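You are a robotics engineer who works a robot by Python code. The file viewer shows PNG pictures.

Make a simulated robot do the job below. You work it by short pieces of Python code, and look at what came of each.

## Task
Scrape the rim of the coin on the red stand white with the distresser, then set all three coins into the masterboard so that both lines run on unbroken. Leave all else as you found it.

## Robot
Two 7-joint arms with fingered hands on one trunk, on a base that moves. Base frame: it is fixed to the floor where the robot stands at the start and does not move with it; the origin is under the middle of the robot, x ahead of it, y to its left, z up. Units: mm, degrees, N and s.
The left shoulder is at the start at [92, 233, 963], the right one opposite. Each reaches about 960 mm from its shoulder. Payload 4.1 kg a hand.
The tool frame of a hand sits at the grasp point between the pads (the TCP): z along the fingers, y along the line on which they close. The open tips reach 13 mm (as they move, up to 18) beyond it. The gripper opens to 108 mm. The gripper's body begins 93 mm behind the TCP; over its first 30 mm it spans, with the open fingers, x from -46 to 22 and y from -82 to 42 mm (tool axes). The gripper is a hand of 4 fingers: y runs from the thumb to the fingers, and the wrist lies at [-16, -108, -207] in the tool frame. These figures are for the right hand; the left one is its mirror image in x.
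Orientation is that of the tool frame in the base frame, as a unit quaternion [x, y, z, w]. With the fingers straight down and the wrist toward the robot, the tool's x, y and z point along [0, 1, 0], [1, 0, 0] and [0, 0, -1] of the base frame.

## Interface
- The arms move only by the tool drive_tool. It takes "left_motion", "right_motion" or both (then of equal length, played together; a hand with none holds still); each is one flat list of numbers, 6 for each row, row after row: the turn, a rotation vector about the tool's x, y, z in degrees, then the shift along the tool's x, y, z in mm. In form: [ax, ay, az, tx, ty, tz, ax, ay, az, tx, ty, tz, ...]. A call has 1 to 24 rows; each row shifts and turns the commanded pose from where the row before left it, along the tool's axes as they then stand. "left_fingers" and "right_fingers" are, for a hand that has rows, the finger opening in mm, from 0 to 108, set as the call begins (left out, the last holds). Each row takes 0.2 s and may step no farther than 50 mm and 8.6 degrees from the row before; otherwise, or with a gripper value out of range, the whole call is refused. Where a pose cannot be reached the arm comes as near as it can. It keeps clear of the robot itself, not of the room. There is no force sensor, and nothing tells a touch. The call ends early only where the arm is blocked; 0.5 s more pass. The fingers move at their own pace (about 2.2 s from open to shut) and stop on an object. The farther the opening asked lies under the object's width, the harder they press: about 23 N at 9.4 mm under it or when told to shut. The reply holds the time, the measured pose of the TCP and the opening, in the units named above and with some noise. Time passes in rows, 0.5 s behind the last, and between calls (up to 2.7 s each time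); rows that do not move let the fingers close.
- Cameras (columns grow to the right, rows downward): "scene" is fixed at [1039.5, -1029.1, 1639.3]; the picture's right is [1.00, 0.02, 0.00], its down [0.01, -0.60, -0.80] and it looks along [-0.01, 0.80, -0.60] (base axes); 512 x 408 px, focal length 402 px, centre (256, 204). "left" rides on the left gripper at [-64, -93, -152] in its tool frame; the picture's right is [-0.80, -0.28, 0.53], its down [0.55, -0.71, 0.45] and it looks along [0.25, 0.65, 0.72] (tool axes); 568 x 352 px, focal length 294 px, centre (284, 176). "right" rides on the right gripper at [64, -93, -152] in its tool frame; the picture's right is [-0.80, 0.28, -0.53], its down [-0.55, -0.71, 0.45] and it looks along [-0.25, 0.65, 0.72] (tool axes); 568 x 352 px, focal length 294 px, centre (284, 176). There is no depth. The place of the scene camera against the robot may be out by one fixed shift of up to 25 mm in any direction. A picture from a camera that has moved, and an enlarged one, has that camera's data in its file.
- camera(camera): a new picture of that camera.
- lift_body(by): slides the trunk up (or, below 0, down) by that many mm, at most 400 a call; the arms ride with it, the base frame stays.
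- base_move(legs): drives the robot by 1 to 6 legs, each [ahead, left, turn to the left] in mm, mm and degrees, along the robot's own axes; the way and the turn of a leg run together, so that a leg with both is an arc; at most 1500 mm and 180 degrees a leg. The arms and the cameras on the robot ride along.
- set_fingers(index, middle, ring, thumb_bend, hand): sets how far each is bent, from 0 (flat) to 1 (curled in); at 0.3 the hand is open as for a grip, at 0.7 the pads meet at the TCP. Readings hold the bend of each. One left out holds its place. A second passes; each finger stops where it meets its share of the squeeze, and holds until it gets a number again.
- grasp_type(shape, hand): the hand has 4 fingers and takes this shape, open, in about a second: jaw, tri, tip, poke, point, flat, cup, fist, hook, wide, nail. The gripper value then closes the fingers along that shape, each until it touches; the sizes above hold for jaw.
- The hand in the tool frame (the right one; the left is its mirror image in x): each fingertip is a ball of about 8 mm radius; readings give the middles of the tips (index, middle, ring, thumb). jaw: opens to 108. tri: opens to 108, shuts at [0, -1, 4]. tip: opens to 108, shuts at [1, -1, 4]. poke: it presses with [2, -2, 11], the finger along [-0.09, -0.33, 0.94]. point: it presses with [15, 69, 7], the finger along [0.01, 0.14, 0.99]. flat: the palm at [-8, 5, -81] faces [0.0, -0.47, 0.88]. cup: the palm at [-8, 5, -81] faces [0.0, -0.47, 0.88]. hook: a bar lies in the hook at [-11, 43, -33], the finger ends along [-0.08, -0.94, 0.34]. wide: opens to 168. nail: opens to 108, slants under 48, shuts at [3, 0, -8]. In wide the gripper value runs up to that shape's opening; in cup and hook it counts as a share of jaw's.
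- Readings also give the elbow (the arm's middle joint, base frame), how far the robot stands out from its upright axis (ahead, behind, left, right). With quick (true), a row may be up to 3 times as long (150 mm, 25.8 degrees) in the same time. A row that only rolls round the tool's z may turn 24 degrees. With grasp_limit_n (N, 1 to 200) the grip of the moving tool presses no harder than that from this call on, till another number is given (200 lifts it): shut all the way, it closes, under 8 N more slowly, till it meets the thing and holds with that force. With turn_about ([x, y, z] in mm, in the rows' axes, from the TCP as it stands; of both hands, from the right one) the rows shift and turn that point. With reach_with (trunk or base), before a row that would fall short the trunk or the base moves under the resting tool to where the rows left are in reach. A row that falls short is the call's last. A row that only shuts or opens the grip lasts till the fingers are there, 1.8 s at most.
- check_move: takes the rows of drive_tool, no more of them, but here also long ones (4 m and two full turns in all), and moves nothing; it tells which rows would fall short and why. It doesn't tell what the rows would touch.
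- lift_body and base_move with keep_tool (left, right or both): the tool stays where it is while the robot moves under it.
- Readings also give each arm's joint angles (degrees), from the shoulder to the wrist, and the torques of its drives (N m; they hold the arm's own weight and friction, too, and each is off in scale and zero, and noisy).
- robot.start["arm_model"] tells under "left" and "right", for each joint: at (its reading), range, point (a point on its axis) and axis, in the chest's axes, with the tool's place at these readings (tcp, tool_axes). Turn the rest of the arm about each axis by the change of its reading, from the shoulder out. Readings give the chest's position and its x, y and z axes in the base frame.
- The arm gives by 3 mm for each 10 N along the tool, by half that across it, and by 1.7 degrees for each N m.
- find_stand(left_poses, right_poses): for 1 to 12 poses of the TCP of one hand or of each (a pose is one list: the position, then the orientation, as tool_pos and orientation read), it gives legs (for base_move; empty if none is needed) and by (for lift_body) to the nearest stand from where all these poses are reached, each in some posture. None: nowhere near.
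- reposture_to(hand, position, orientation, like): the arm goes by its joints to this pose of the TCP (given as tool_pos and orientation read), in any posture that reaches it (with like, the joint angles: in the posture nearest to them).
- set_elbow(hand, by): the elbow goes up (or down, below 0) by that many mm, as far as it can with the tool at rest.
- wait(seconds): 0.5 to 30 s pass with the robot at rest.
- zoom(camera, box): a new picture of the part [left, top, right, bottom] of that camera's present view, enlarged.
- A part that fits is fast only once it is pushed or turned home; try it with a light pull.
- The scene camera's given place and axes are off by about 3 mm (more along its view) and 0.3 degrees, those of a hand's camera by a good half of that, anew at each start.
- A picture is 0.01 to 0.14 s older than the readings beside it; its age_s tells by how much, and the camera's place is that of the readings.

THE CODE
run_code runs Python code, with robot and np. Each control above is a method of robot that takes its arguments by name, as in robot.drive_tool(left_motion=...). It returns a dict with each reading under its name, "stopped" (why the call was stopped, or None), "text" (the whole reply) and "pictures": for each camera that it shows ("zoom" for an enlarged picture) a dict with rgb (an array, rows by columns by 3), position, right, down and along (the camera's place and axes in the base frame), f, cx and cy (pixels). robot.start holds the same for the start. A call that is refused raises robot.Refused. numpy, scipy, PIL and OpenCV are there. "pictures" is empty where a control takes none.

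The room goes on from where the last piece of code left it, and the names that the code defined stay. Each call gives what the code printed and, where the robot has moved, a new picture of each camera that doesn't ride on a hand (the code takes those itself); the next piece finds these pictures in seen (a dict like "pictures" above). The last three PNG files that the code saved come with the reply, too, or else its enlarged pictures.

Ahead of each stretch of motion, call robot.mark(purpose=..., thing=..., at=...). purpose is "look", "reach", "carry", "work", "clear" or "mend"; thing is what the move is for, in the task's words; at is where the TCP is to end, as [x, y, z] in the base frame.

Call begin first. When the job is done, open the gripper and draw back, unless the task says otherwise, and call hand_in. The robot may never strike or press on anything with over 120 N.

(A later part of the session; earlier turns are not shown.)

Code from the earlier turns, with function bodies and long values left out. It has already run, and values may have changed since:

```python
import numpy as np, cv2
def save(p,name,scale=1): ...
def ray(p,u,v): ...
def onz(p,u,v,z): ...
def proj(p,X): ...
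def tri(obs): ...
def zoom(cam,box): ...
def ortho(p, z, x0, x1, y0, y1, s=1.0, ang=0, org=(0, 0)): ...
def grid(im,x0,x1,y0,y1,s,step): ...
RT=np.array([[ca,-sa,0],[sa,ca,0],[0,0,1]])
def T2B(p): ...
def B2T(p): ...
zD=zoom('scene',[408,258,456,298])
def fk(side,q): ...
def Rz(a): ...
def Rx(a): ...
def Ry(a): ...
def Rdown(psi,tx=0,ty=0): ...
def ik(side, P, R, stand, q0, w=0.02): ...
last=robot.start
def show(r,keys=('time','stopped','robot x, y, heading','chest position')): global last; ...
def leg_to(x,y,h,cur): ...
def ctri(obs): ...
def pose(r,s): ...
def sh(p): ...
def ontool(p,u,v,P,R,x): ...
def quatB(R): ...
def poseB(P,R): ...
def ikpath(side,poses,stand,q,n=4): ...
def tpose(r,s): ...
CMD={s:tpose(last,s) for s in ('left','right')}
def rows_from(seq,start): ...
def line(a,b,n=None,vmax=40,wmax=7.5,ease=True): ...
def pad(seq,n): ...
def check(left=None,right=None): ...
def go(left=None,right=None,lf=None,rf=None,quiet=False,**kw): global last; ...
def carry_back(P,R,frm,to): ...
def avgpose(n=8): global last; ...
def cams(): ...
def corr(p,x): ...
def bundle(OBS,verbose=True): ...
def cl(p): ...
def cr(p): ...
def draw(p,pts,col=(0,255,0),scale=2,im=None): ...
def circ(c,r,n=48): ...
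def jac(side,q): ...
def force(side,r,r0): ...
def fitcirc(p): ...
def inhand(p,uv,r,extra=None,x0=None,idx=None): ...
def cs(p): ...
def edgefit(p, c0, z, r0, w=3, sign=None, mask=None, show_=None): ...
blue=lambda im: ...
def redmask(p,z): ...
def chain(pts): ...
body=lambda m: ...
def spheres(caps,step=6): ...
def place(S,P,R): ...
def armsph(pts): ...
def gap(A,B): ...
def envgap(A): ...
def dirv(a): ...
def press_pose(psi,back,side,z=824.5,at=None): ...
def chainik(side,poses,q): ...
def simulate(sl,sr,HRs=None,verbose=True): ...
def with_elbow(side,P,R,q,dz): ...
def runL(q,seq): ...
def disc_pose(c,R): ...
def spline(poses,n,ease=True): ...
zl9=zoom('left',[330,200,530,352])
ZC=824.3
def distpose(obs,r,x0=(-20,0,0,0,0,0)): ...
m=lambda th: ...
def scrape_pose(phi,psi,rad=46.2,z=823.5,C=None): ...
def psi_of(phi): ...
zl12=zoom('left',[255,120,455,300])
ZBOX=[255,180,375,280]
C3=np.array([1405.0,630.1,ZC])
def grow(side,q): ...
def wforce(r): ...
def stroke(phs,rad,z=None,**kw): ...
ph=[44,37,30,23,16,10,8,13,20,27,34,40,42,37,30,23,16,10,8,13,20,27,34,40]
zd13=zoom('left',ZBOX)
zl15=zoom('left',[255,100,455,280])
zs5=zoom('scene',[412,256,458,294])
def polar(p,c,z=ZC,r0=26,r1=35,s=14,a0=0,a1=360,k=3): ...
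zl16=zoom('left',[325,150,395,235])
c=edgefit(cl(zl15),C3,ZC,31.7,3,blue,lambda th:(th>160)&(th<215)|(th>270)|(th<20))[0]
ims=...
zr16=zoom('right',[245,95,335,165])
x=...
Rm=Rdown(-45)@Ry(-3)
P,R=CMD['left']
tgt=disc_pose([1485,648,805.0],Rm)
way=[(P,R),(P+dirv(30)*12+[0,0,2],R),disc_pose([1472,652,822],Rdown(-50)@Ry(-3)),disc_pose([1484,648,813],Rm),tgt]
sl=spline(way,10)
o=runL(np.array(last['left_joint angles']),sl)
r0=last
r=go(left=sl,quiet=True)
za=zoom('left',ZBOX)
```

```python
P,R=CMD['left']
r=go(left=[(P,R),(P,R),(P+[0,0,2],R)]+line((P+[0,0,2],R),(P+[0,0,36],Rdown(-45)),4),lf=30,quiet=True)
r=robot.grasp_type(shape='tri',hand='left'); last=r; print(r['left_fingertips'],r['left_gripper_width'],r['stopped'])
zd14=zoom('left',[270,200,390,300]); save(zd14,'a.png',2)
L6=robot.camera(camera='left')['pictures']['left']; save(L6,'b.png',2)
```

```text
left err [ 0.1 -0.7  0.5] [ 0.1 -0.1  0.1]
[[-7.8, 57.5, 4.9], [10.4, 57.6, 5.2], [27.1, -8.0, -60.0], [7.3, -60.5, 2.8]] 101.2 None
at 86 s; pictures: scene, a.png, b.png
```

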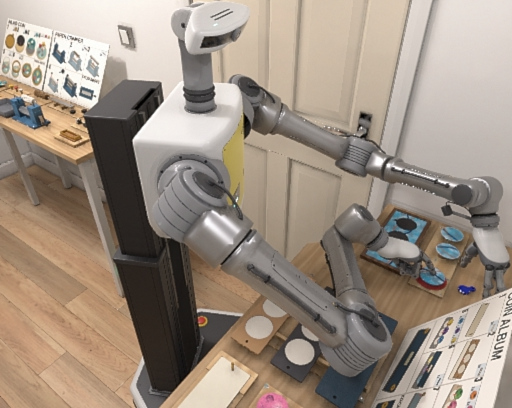

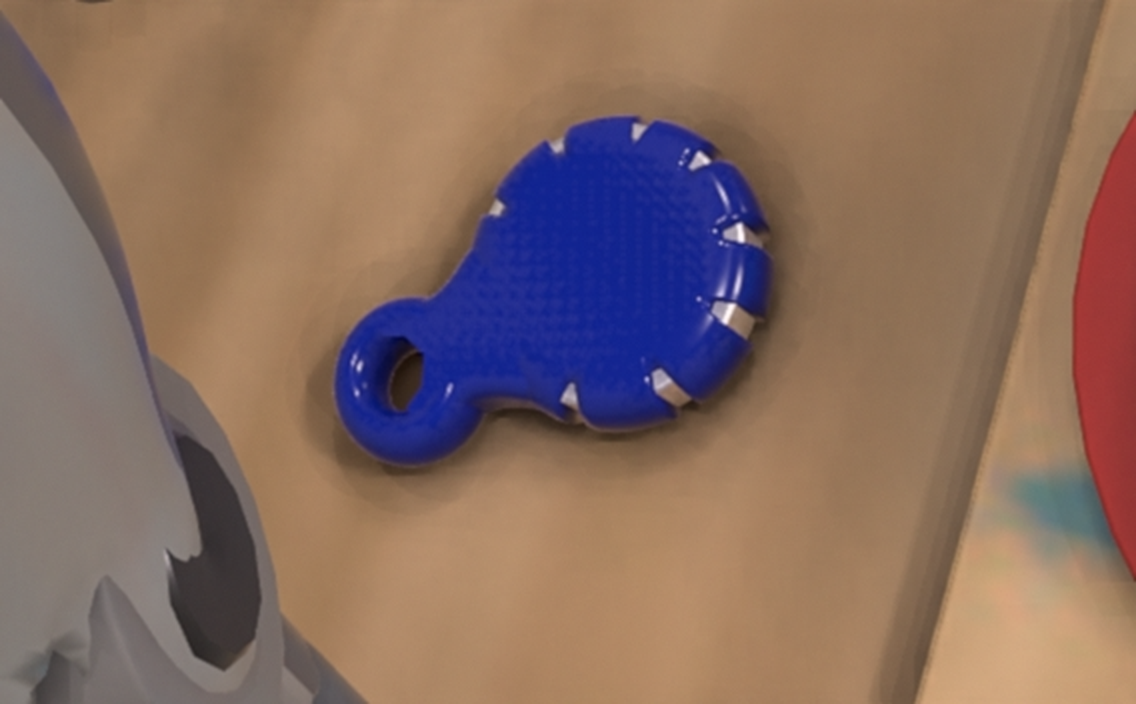

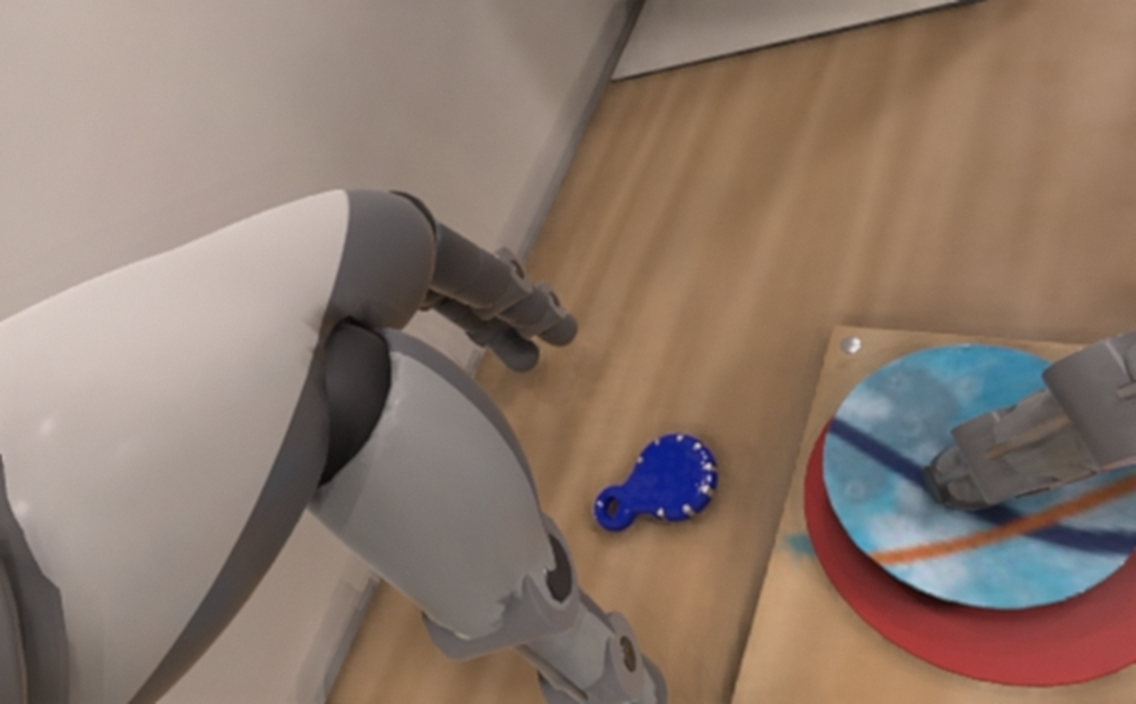

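```python
def distable(p,uv,z=807.8):
    pts=np.array([B2T(onz(p,u/2,v/2,z)) for u,v in uv]); c,rr,res=fitcirc(pts)
    a=np.arctan2(pts[:,1]-c[1],pts[:,0]-c[0]); m=np.unwrap(a).mean(); h=(np.degrees(m)+180+180)%360-180
    print('centre',c,'r',round(rr,2),'eyelet dir',round(h,1)); return c,h
c,h=distable(cl(zd14),[(496,208),(557,146),(639,130),(699,158),(734,232),(725,310),(661,380),(568,395)])
Rg=Rdown(h-90+4)
Gp=np.r_[c,0]+dirv(h)*17.0+Rg[:,1]*2.0; Gp[2]=824
robot.mark(purpose='reach',thing='distresser',at=list(T2B(Gp-[0,0,9])))
P,R=CMD['left']
r=go(left=line((P,R),(Gp,Rg),7),lf=38,quiet=True); print(B2T(r['left_tool_pos']),r['left_fingertips'],r['left_gripper_width'])
P,R=tpose(r,'left'); ax=dirv(h); ay=dirv(h-90)
for t in r['left_fingertips']:
    X=P+R@np.array(t); print('s',round((X-np.r_[c,0])@ax,1),'lat',round((X-np.r_[c,0])@ay,1),'z',round(X[2],1))
zd15=zoom('left',[250,180,390,300]); save(zd15,'a.png',2)
```

```text
centre [1484.4  647.7] r 13.21 eyelet dir 43.5
left err [-0.3 -0.7 -0.3] [ 0.   0.2 -0.1]
[1497.8  657.3  823.7] [[-9.3, 26.5, 4.9], [8.9, 27.2, 4.0], [27.1, -8.0, -60.0], [2.1, -27.9, 3.2]] 39.3
s 8.9 lat 29.3 z 818.8
s 27.1 lat 28.8 z 819.6
s 43.0 lat -7.4 z 883.7
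s 16.6 lat -25.7 z 820.6
at 88 s; pictures: scene, a.png
```

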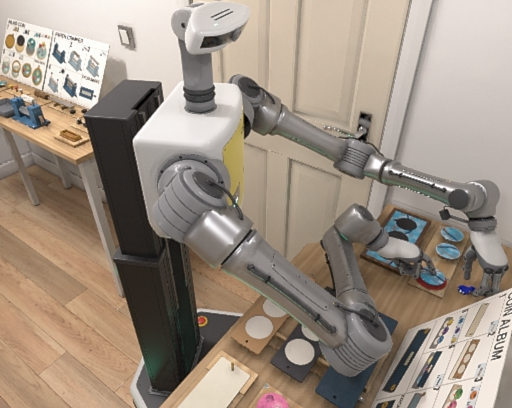

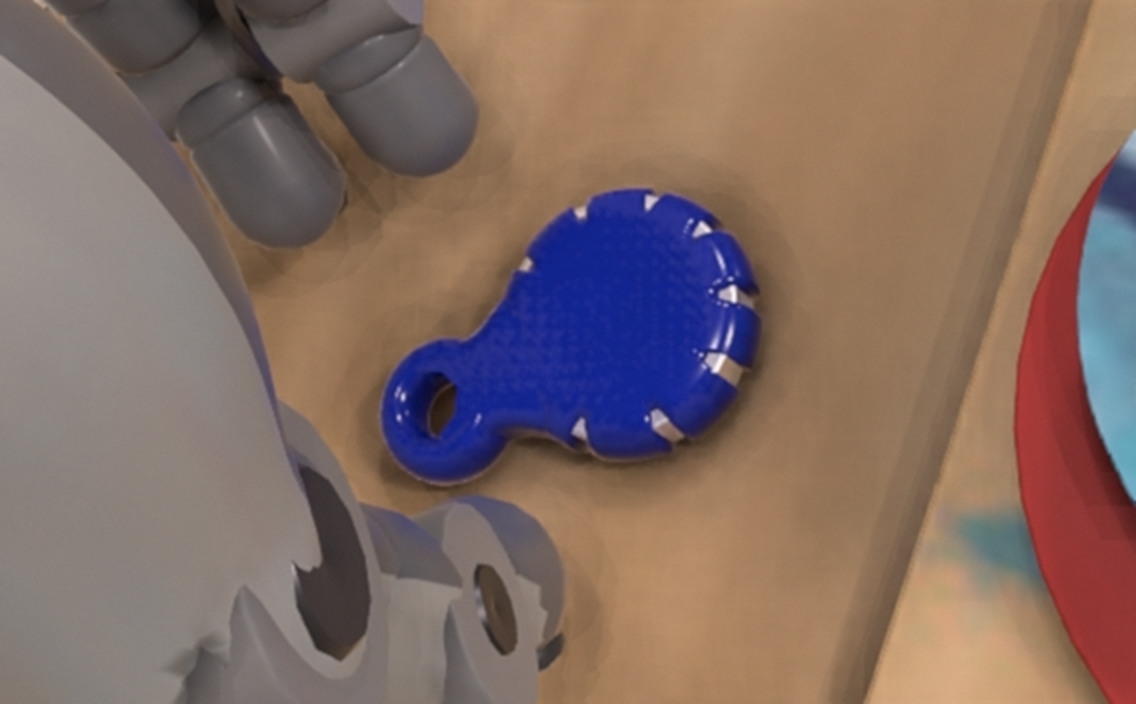

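```python
r0=last
P,R=CMD['left']; P2=P+dirv(h)*0.3; P2[2]=810.3
r=go(left=line((P,R),(P2,R),4),quiet=True); print(B2T(r['left_tool_pos']),force('left',r,r0),r['left_fingertips'])
r=go(left=[CMD['left']],lf=0,grasp_limit_n=7,quiet=True); print(B2T(r['left_tool_pos']),force('left',r,r0),r['left_fingertips'],r['left_gripper_width'])
P,R=tpose(r,'left')
for t in r['left_fingertips']:
    X=P+R@np.array(t); print('s',round((X-np.r_[c,0])@ax,1),'lat',round((X-np.r_[c,0])@ay,1),'z',round(X[2],1))
zd15=zoom('left',[250,180,390,300]); save(zd15,'a.png',2)
zs=zoom('scene',[445,268,495,308]); save(zs,'b.png',2)
```

```text
left err [ 0.  -1.2  3.8] [-0.2  0.1 -0.1]
[1498.4  657.   814.1] [-4.6 -0.3  6.7] [[-10.3, 26.0, 4.1], [9.2, 25.6, 3.2], [27.1, -8.0, -60.0], [2.2, -27.6, 2.8]]
left err [ 0.9 -3.   2.6] [-0.3 -0.1 -0.1]
[1499.3  655.2  812.9] [ 2.6 -1.9  4.5] [[-10.0, 21.9, 5.3], [9.6, 19.0, 4.2], [27.1, -8.0, -60.0], [0.8, -21.9, 2.6]] 27.0
s 7.5 lat 27.3 z 807.8
s 26.9 lat 23.1 z 808.8
s 42.6 lat -5.4 z 872.8
s 15.3 lat -17.1 z 810.2
at 92 s; pictures: scene, a.png, b.png
```

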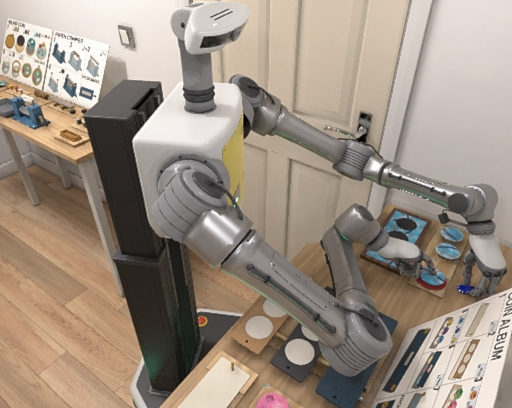

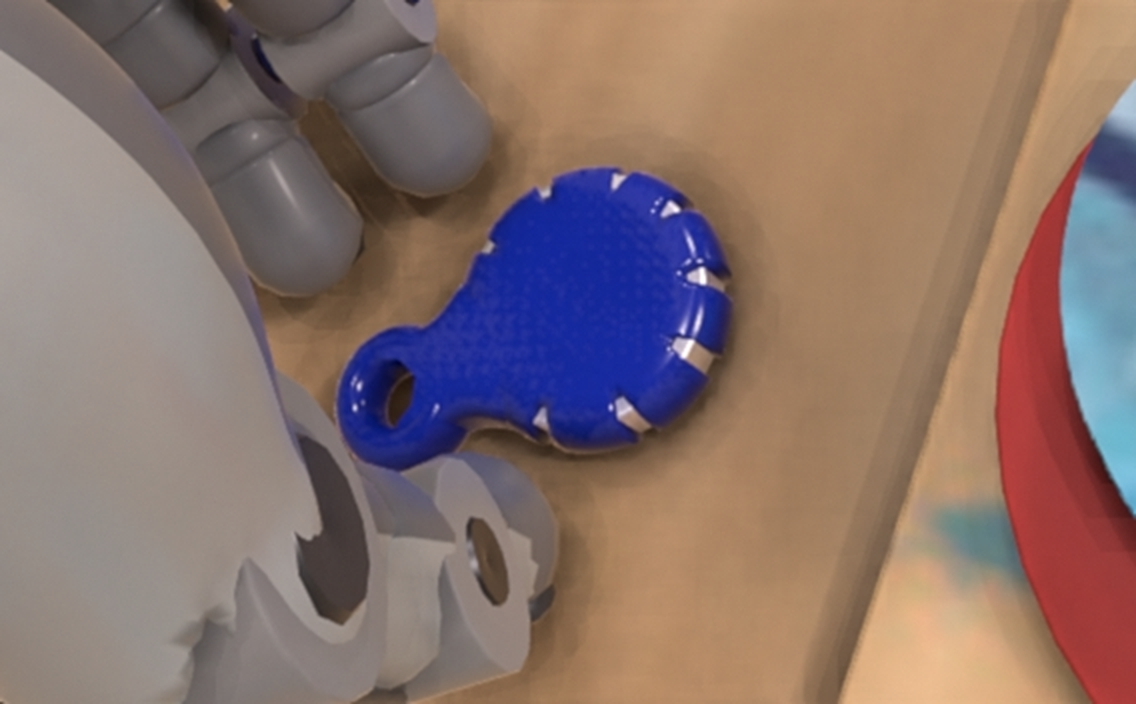

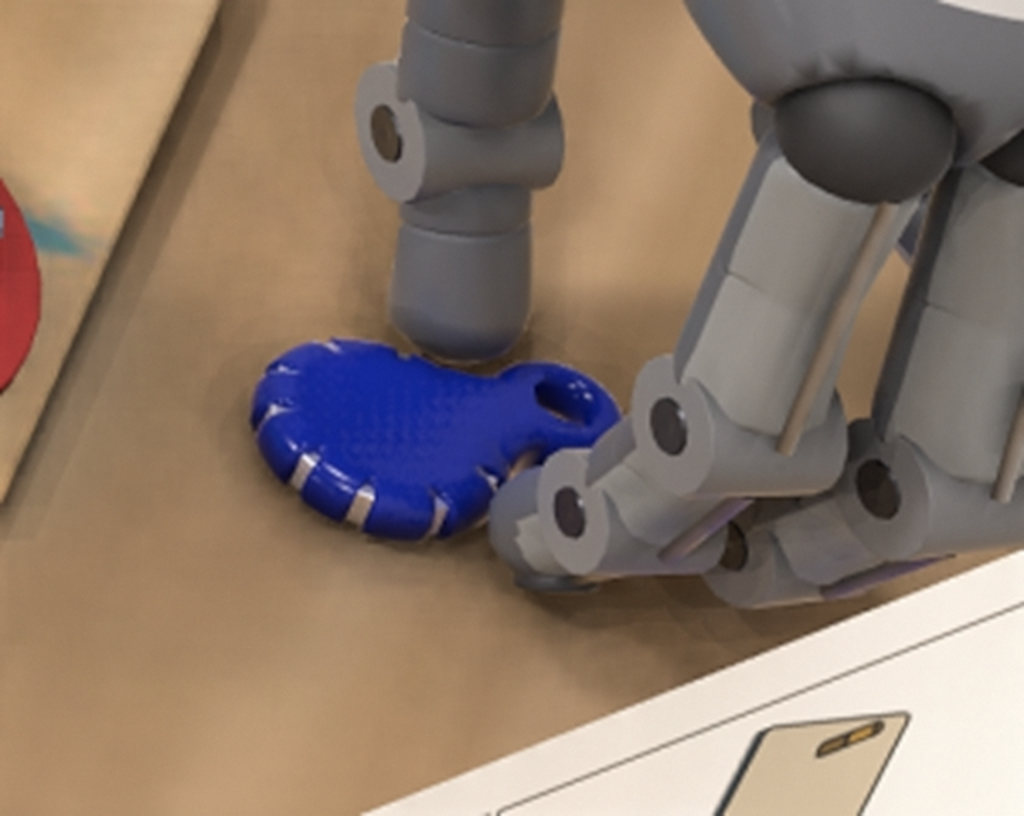

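```python
P,R=CMD['left']; R2=R@Rx(-2.5); P2=P.copy(); P2[2]=813.0
r=go(left=[(P+[0,0,1.5],R@Rx(-1.2)),(P2,R2)]+[(P2,R2)]*5,lf=0,grasp_limit_n=9,quiet=True); print(B2T(r['left_tool_pos']),force('left',r,r0),r['left_fingertips'],r['left_gripper_width'])
P,R=tpose(r,'left')
for t in r['left_fingertips']:
    X=P+R@np.array(t); print('s',round((X-np.r_[c,0])@ax,1),'lat',round((X-np.r_[c,0])@ay,1),'z',round(X[2],1))
zd15=zoom('left',[250,180,390,300]); save(zd15,'a.png',2)
zs=zoom('scene',[445,268,495,308]); save(zs,'b.png',2)
```

```text
left err [-1.8 -0.1 -0.4] [ 0.2  0.2 -0.1]
[1496.6  658.2  812.6] [ 0.6 -0.3  1.5] [[-8.7, 6.5, 3.8], [9.1, 3.9, 4.2], [26.7, -7.1, -66.0], [0.1, -13.9, 2.7]] 3.3
s 7.9 lat 8.0 z 809.1
s 25.5 lat 4.2 z 808.5
s 42.1 lat -10.6 z 878.3
s 15.3 lat -12.9 z 809.4
at 94 s; pictures: scene, a.png, b.png
```

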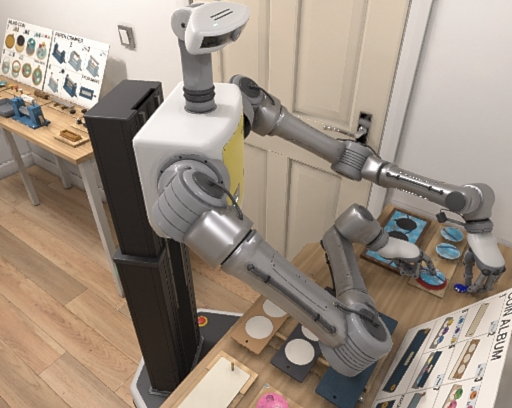

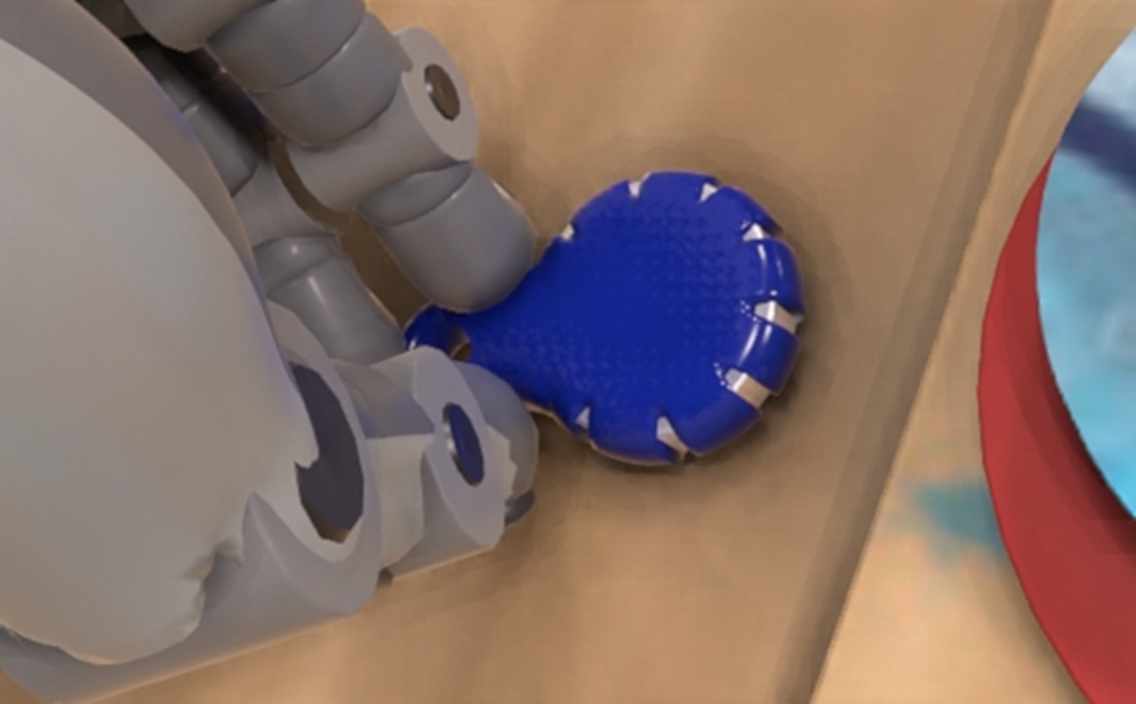

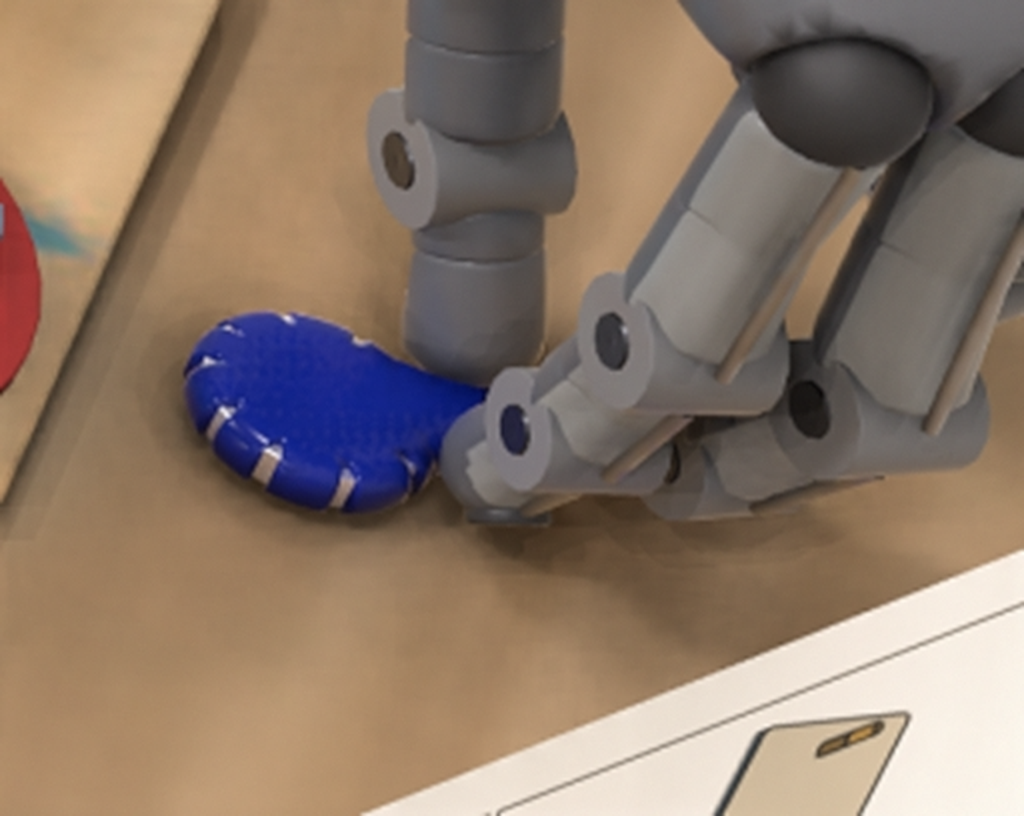

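```python
c2,h2=distable(cl(zd15),[(567,232),(634,187),(708,189),(753,231),(769,310),(736,379),(665,427),(583,416)])
P,R=tpose(last,'left'); ax=dirv(h2); ay=dirv(h2-90)
for t in last['left_fingertips']:
    X=P+R@np.array(t); s_=(X-np.r_[c2,0])@ax; l_=(X-np.r_[c2,0])@ay; print('s',round(s_,1),'lat',round(l_,1),'z',round(X[2],1),'to ring',round(np.hypot(s_-24,l_),1),'to disc',round(np.hypot(s_,l_),1))
zs=zoom('scene',[458,276,490,302]); save(zs,'b.png',2)
zl=zoom('left',[270,215,330,265]); save(zl,'a.png',2)
```

```text
centre [1474.8  647. ] r 13.11 eyelet dir 30.7
s 18.1 lat 10.4 z 809.1 to ring 12.0 to disc 20.8
s 34.4 lat 2.8 z 808.5 to ring 10.7 to disc 34.5
s 47.3 lat -15.4 z 878.3 to ring 27.9 to disc 49.8
s 20.6 lat -11.7 z 809.4 to ring 12.2 to disc 23.7
at 94 s; pictures: b.png, a.png
```

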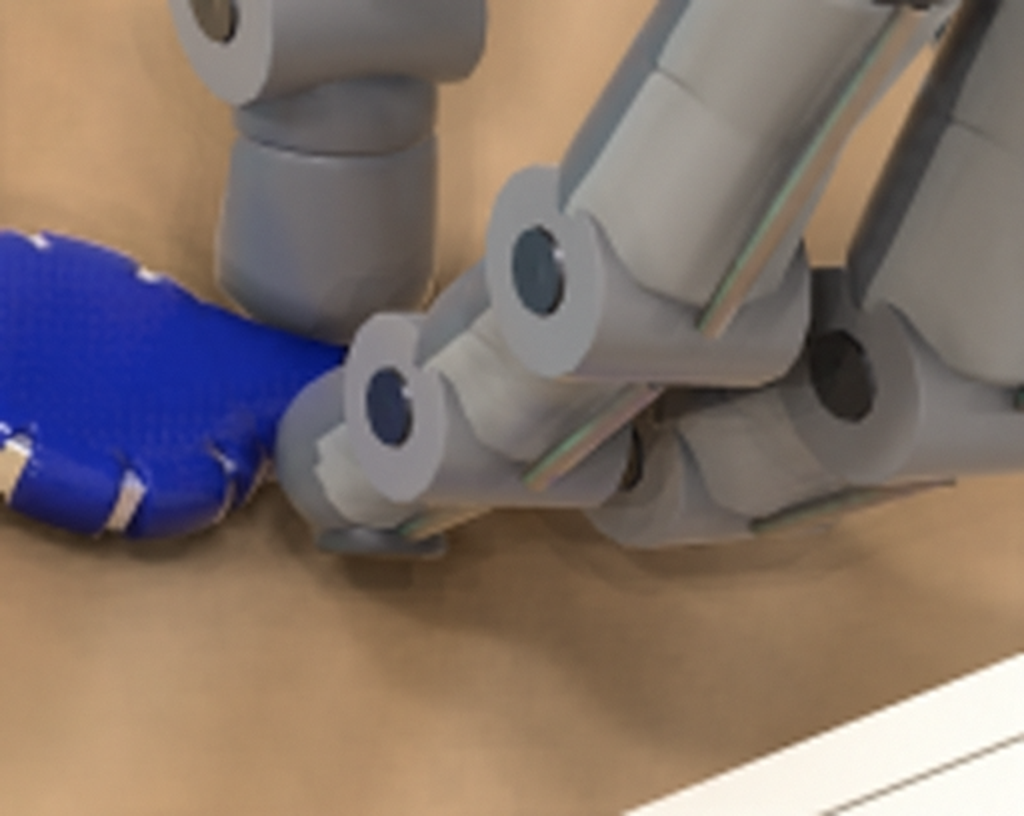

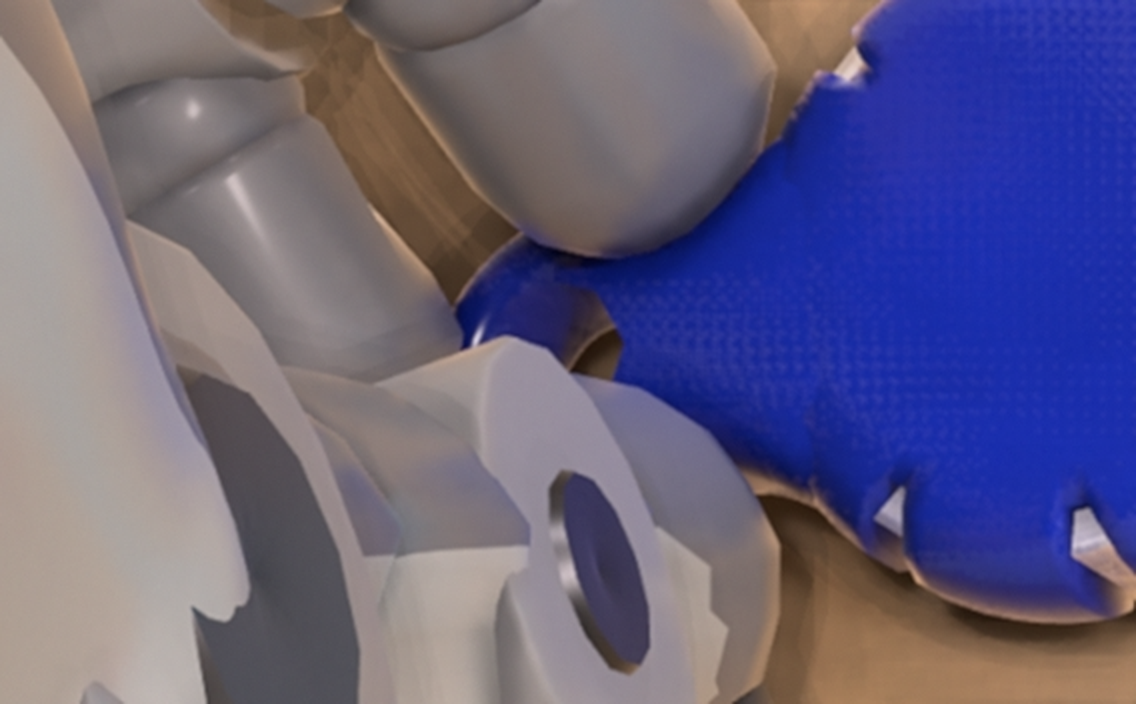

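```python
P,R=CMD['left']
robot.mark(purpose='carry',thing='distresser',at=list(T2B(P+[0,0,20])))
r=go(left=[(P,R),(P,R)]+[(P+np.array([0,0,z]),R) for z in (3,9,15,20)],lf=0,grasp_limit_n=14,quiet=True)
print(B2T(r['left_tool_pos']),r['left_gripper_width'],r['left_fingertips'])
ZB2=[250,180,390,300]
zd16=zoom('left',ZB2); save(zd16,'a.png',2)
zs=zoom('scene',[445,264,495,304]); save(zs,'b.png',2)
```

```text
left err [ 0.1  0.4 -0.5] [ 0.2  0.2 -0.1]
[1498.5  658.6  832.5] 0.0 [[-8.9, 3.3, 4.5], [10.2, 0.4, 1.8], [27.0, -5.4, -67.2], [-1.1, -7.0, 2.6]]
at 96 s; pictures: scene, a.png, b.png
```

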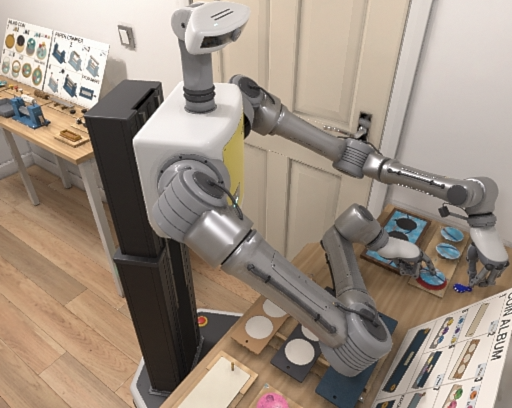

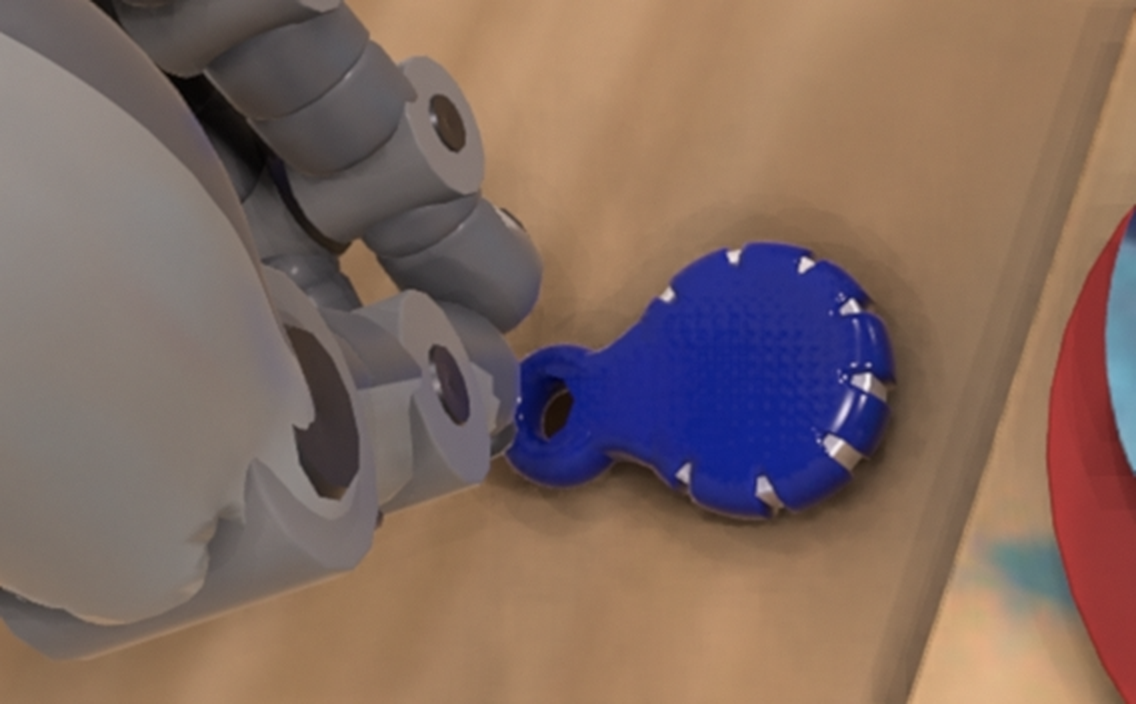

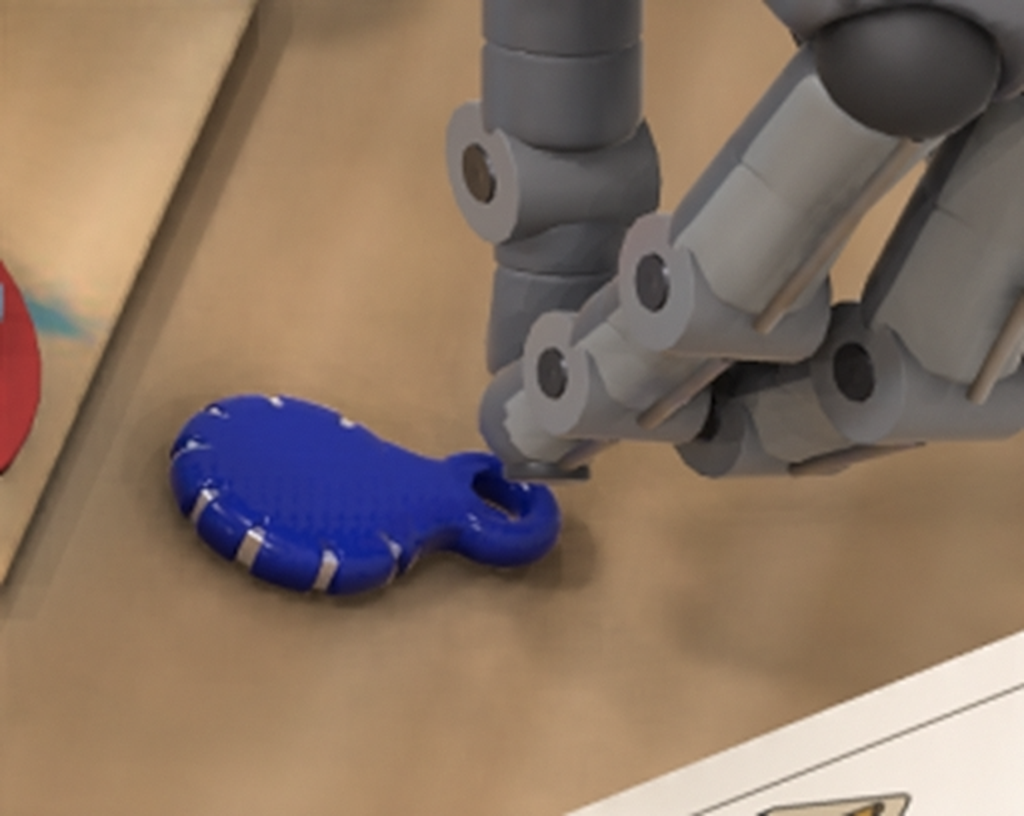

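```python
c,h=distable(cl(zd16),[(667,295),(733,256),(806,264),(850,306),(864,381),(833,445),(764,486),(684,471)])
Rg=Rdown(h-90-3)@Rx(-2.5)
Gp=np.r_[c,813.6]+Rg[:,0]*0.3+Rg[:,1]*1.0; Gp[2]=813.6
robot.mark(purpose='mend',thing='distresser',at=list(T2B(Gp)))
P,R=CMD['left']; r0=last
sl=line((P,R),(Gp+[0,0,16],Rg),6)+line((Gp+[0,0,16],Rg),(Gp,Rg),4)
o=runL(np.array(last['left_joint angles']),sl); print(o[:,3],o[:,7],o[:,-1])
r=go(left=sl,lf=44,quiet=True); print(B2T(r['left_tool_pos']),wforce(r),force('left',r,r0),r['left_fingertips'],r['left_gripper_width'])
def tipsrel(c,h):
    P,R=tpose(last,'left'); ax=dirv(h); ay=dirv(h-90)
    for i in (0,1,3):
        X=P+R@np.array(last['left_fingertips'][i]); s_=(X-np.r_[c,0])@ax; l_=(X-np.r_[c,0])@ay; print('s',round(s_,1),'lat',round(l_,1),'z',round(X[2],1),'to disc',round(np.hypot(s_,l_),1))
tipsrel(c,h)
ZB3=[220,170,360,290]
zd17=zoom('left',ZB3); save(zd17,'a.png',2)
zs=zoom('scene',[440,264,490,304]); save(zs,'b.png',2)
```

```text
centre [1473.3  646.8] r 13.14 eyelet dir 28.8
[70 69 68 67 66 65 64 64 63 63] [0 0 0 0 0 0 0 0 0 0] [49 50 52 54 57 59 60 61 62 62]
left err [-0.3  0.5  2.1] [-0.   0.  -0.2]
[1473.7  646.5  815.7] (array([-0.3, -0.2]), [-0.04, 0.06, -0.15]) [0.8 0.1 0.5] [[-9.0, 28.6, 4.9], [9.2, 29.4, 3.3], [27.2, -7.4, -59.7], [2.7, -30.7, 3.3]] 41.6
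s -10.4 lat 28.6 z 812.1 to disc 30.5
s 7.7 lat 30.4 z 813.7 to disc 31.4
s 4.6 lat -29.9 z 811.0 to disc 30.3
at 99 s; pictures: scene, a.png, b.png
```

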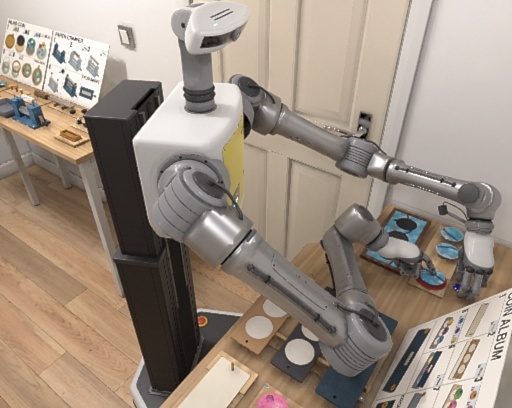

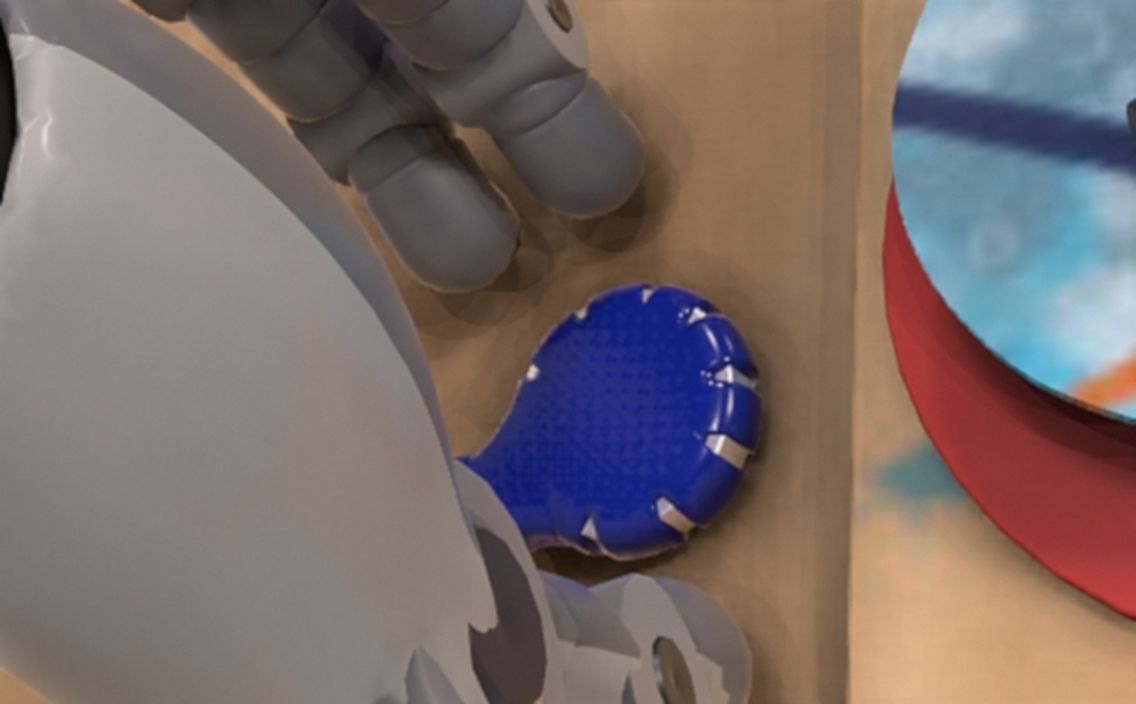

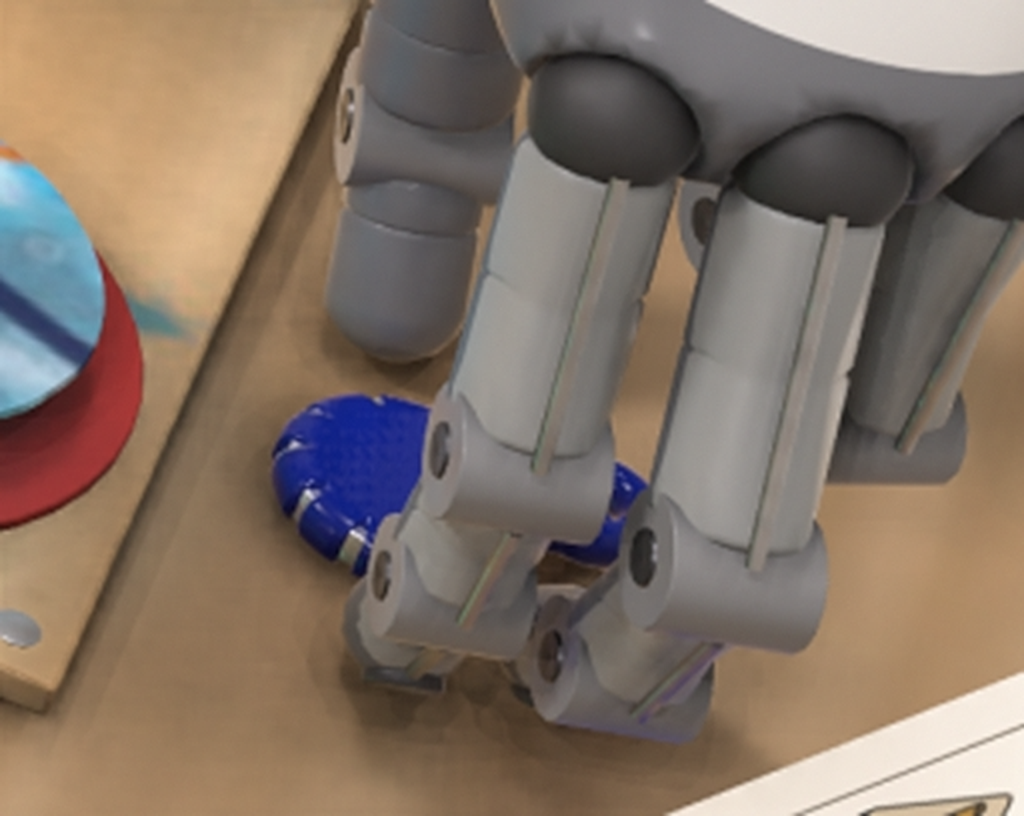

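```python
P,R=CMD['left']; R2=R@Rx(1.8); P2=P+[0,0,-1.0]
r=go(left=[(P2,R2)]*8,lf=0,grasp_limit_n=11,quiet=True); print(B2T(r['left_tool_pos']),force('left',r,r0),r['left_fingertips'],r['left_gripper_width'])
tipsrel(c,h)
zd17=zoom('left',ZB3); save(zd17,'a.png',2)
zs=zoom('scene',[440,264,490,304]); save(zs,'b.png',2)
```

```text
left err [-0.9 -1.1  4.7] [-0.  -0.2  0.1]
[1473.1  644.9  817.3] [ 0.2 -0.5  7.3] [[-9.8, 15.2, 4.2], [9.2, 15.8, 3.4], [27.1, -6.2, -67.1], [0.1, -15.3, 2.2]] 20.5
s -11.7 lat 16.3 z 813.3 to disc 20.0
s 7.3 lat 17.8 z 814.1 to disc 19.3
s -0.2 lat -13.7 z 814.9 to disc 13.7
at 104 s; pictures: scene, a.png, b.png
```

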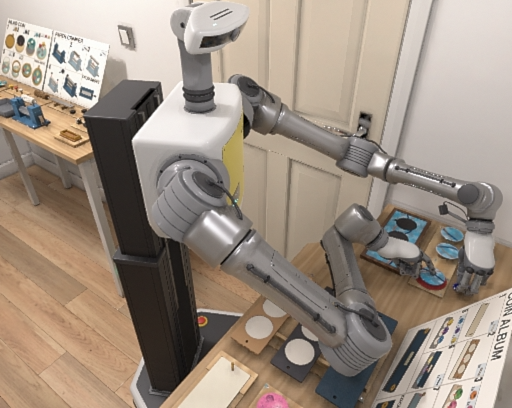

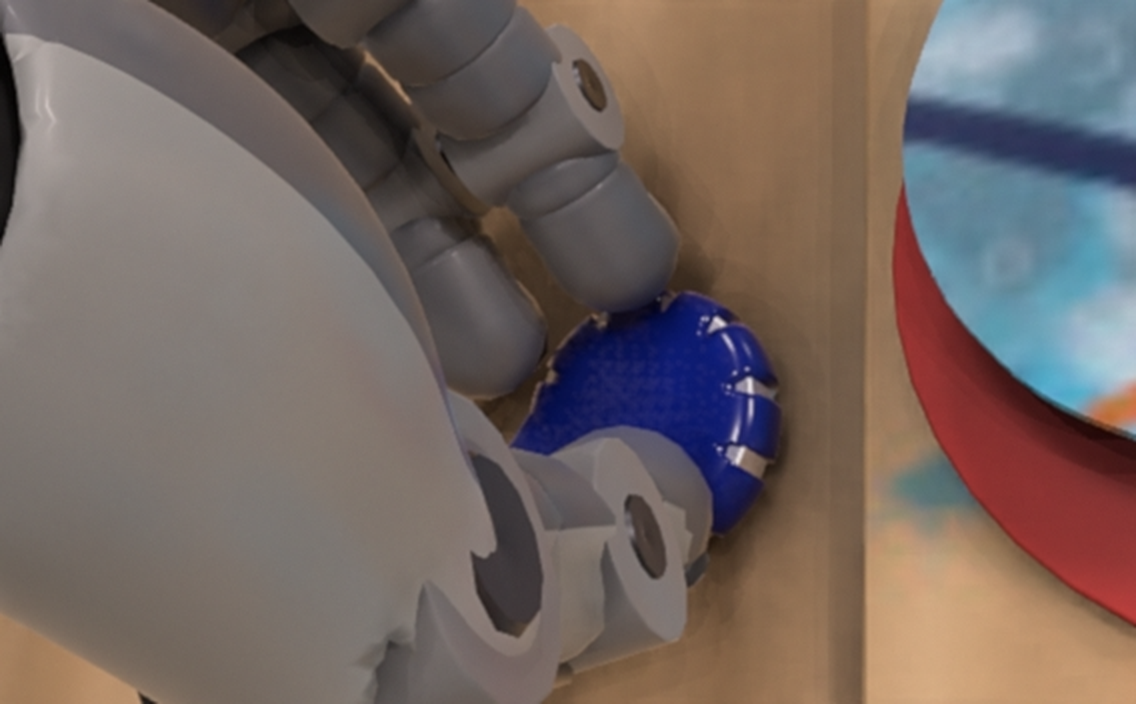

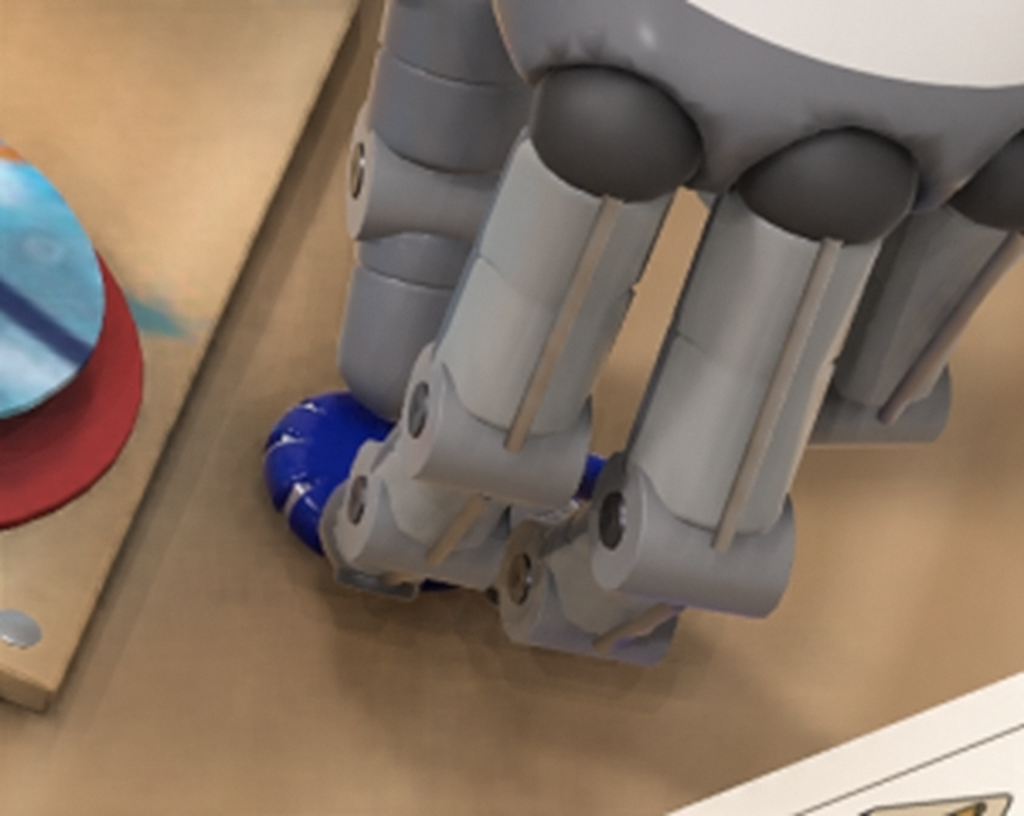

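```python
P,R=CMD['left']
Rg=Rdown(-61); hov=np.array([1488,655,832.])
robot.mark(purpose='mend',thing='distresser',at=list(T2B([1490,656,801])))
r=go(left=[(P+[0,0,4],R),(P+[0,0,10],R)]+line((P+[0,0,10],R),(hov,Rg),4),lf=40,quiet=True)
r=robot.grasp_type(shape='nail',hand='left'); last=r; print(r['left_fingertips'],r['left_gripper_width'],r['stopped'])
zd18=zoom('left',[270,200,390,300]); save(zd18,'a.png',2)
```

```text
left err [-0.5 -0.3 -0.9] [ 0.   0.2 -0.1]
[[-0.8, 61.1, 2.4], [9.9, -4.1, -47.1], [26.6, -8.1, -60.9], [7.2, -60.0, 1.9]] 99.3 None
at 107 s; pictures: scene, a.png
```

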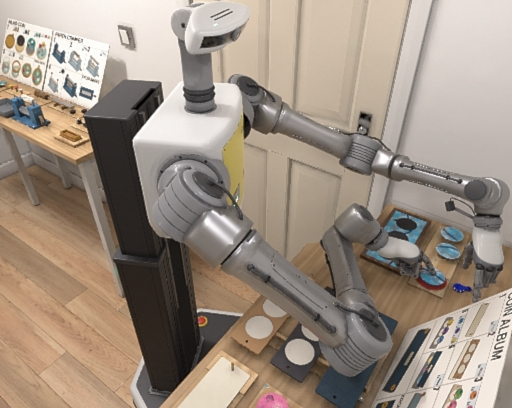

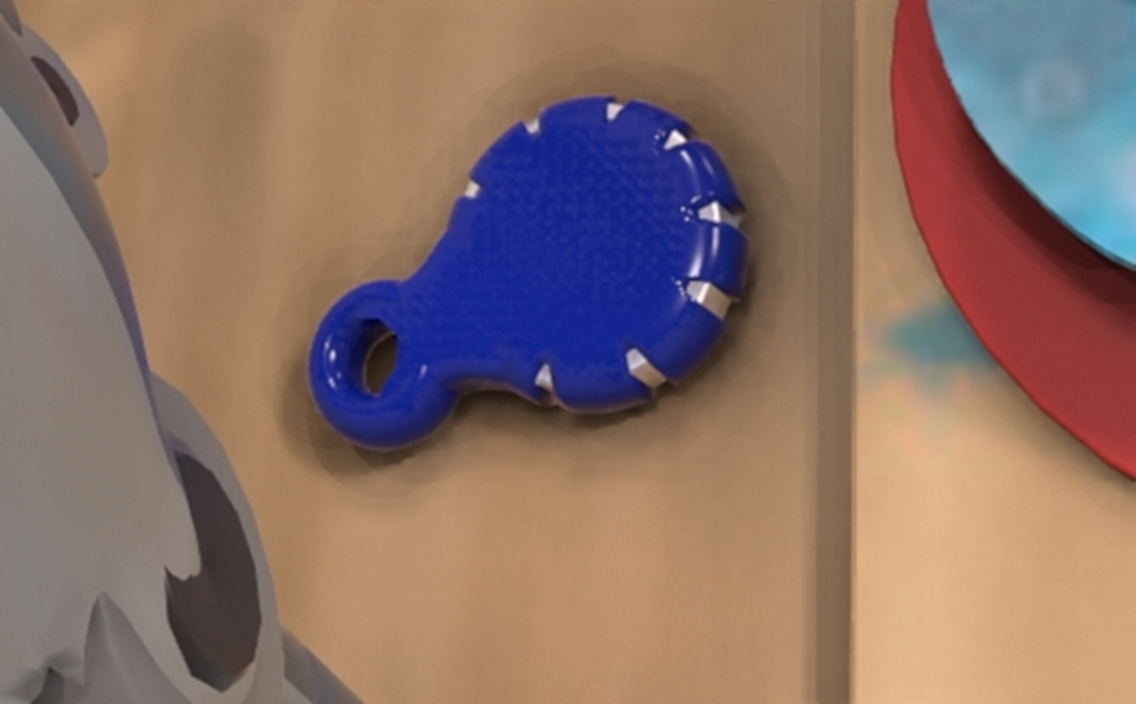

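```python
c,h=distable(cl(zd18),[(471,188),(533,126),(614,109),(674,138),(710,213),(700,291),(636,360),(544,376)])
Rg=Rdown(h-90); G=np.r_[c,0]+dirv(h)*19.6; G[2]=800.0
P,R=CMD['left']; r0=last
r=go(left=line((P,R),(G+[0,0,15],Rg),7)+line((G+[0,0,15],Rg),(G,Rg),5),lf=25,quiet=True); print(B2T(r['left_tool_pos']),force('left',r,r0),r['left_fingertips']); tipsrel(c,h)
r=go(left=[CMD['left']],lf=0,grasp_limit_n=5,quiet=True); print(B2T(r['left_tool_pos']),r['left_gripper_width']); tipsrel(c,h)
zd19=zoom('left',ZBOX); save(zd19,'a.png',2)
if 6<r['left_gripper_width']<13:
    P,R=CMD['left']
    robot.mark(purpose='carry',thing='distresser',at=list(T2B(P+[0,0,22])))
    r=go(left=[(P,R),(P,R)]+[(P+np.array([0,0,z]),R) for z in (4,11,18,23)],lf=0,grasp_limit_n=18,quiet=True); print(B2T(r['left_tool_pos']),r['left_gripper_width'],r['left_fingertips'])
zd20=zoom('left',ZBOX); save(zd20,'b.png',2)
zs6=zoom('scene',[440,262,490,302]); save(zs6,'c.png',2)
```

```text
centre [1471.7  645.5] r 13.12 eyelet dir 27.3
left err [-0.5 -1.3  0.9] [-0.1  0.1  0.2]
[1488.7  653.2  800.9] [ 1.9 -0.2  1.6] [[-1.9, 19.7, -8.6], [10.2, -4.4, -51.0], [26.6, -8.1, -60.9], [-0.8, -20.8, -8.9]]
s 16.8 lat 20.6 z 809.5 to disc 26.6
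s 28.9 lat -3.5 z 851.9 to disc 29.1
s 17.7 lat -19.9 z 809.8 to disc 26.6
left err [-1.  -1.2 -0.3] [-0.1  0.2  0.2]
[1488.1  653.3  799.7] 10.4
s 15.3 lat 12.4 z 807.3 to disc 19.7
s 27.4 lat -3.5 z 854.0 to disc 27.6
s 17.1 lat -12.1 z 808.3 to disc 21.0
left err [-1.1 -0.2  0. ] [-0.1  0.1  0.2]
[1488.1  654.2  823. ] 7.3 [[-3.3, 9.7, -8.8], [8.6, -3.3, -64.0], [26.9, -4.9, -71.6], [-1.4, -10.8, -8.8]]
at 116 s; pictures: scene, a.png, b.png, c.png
```

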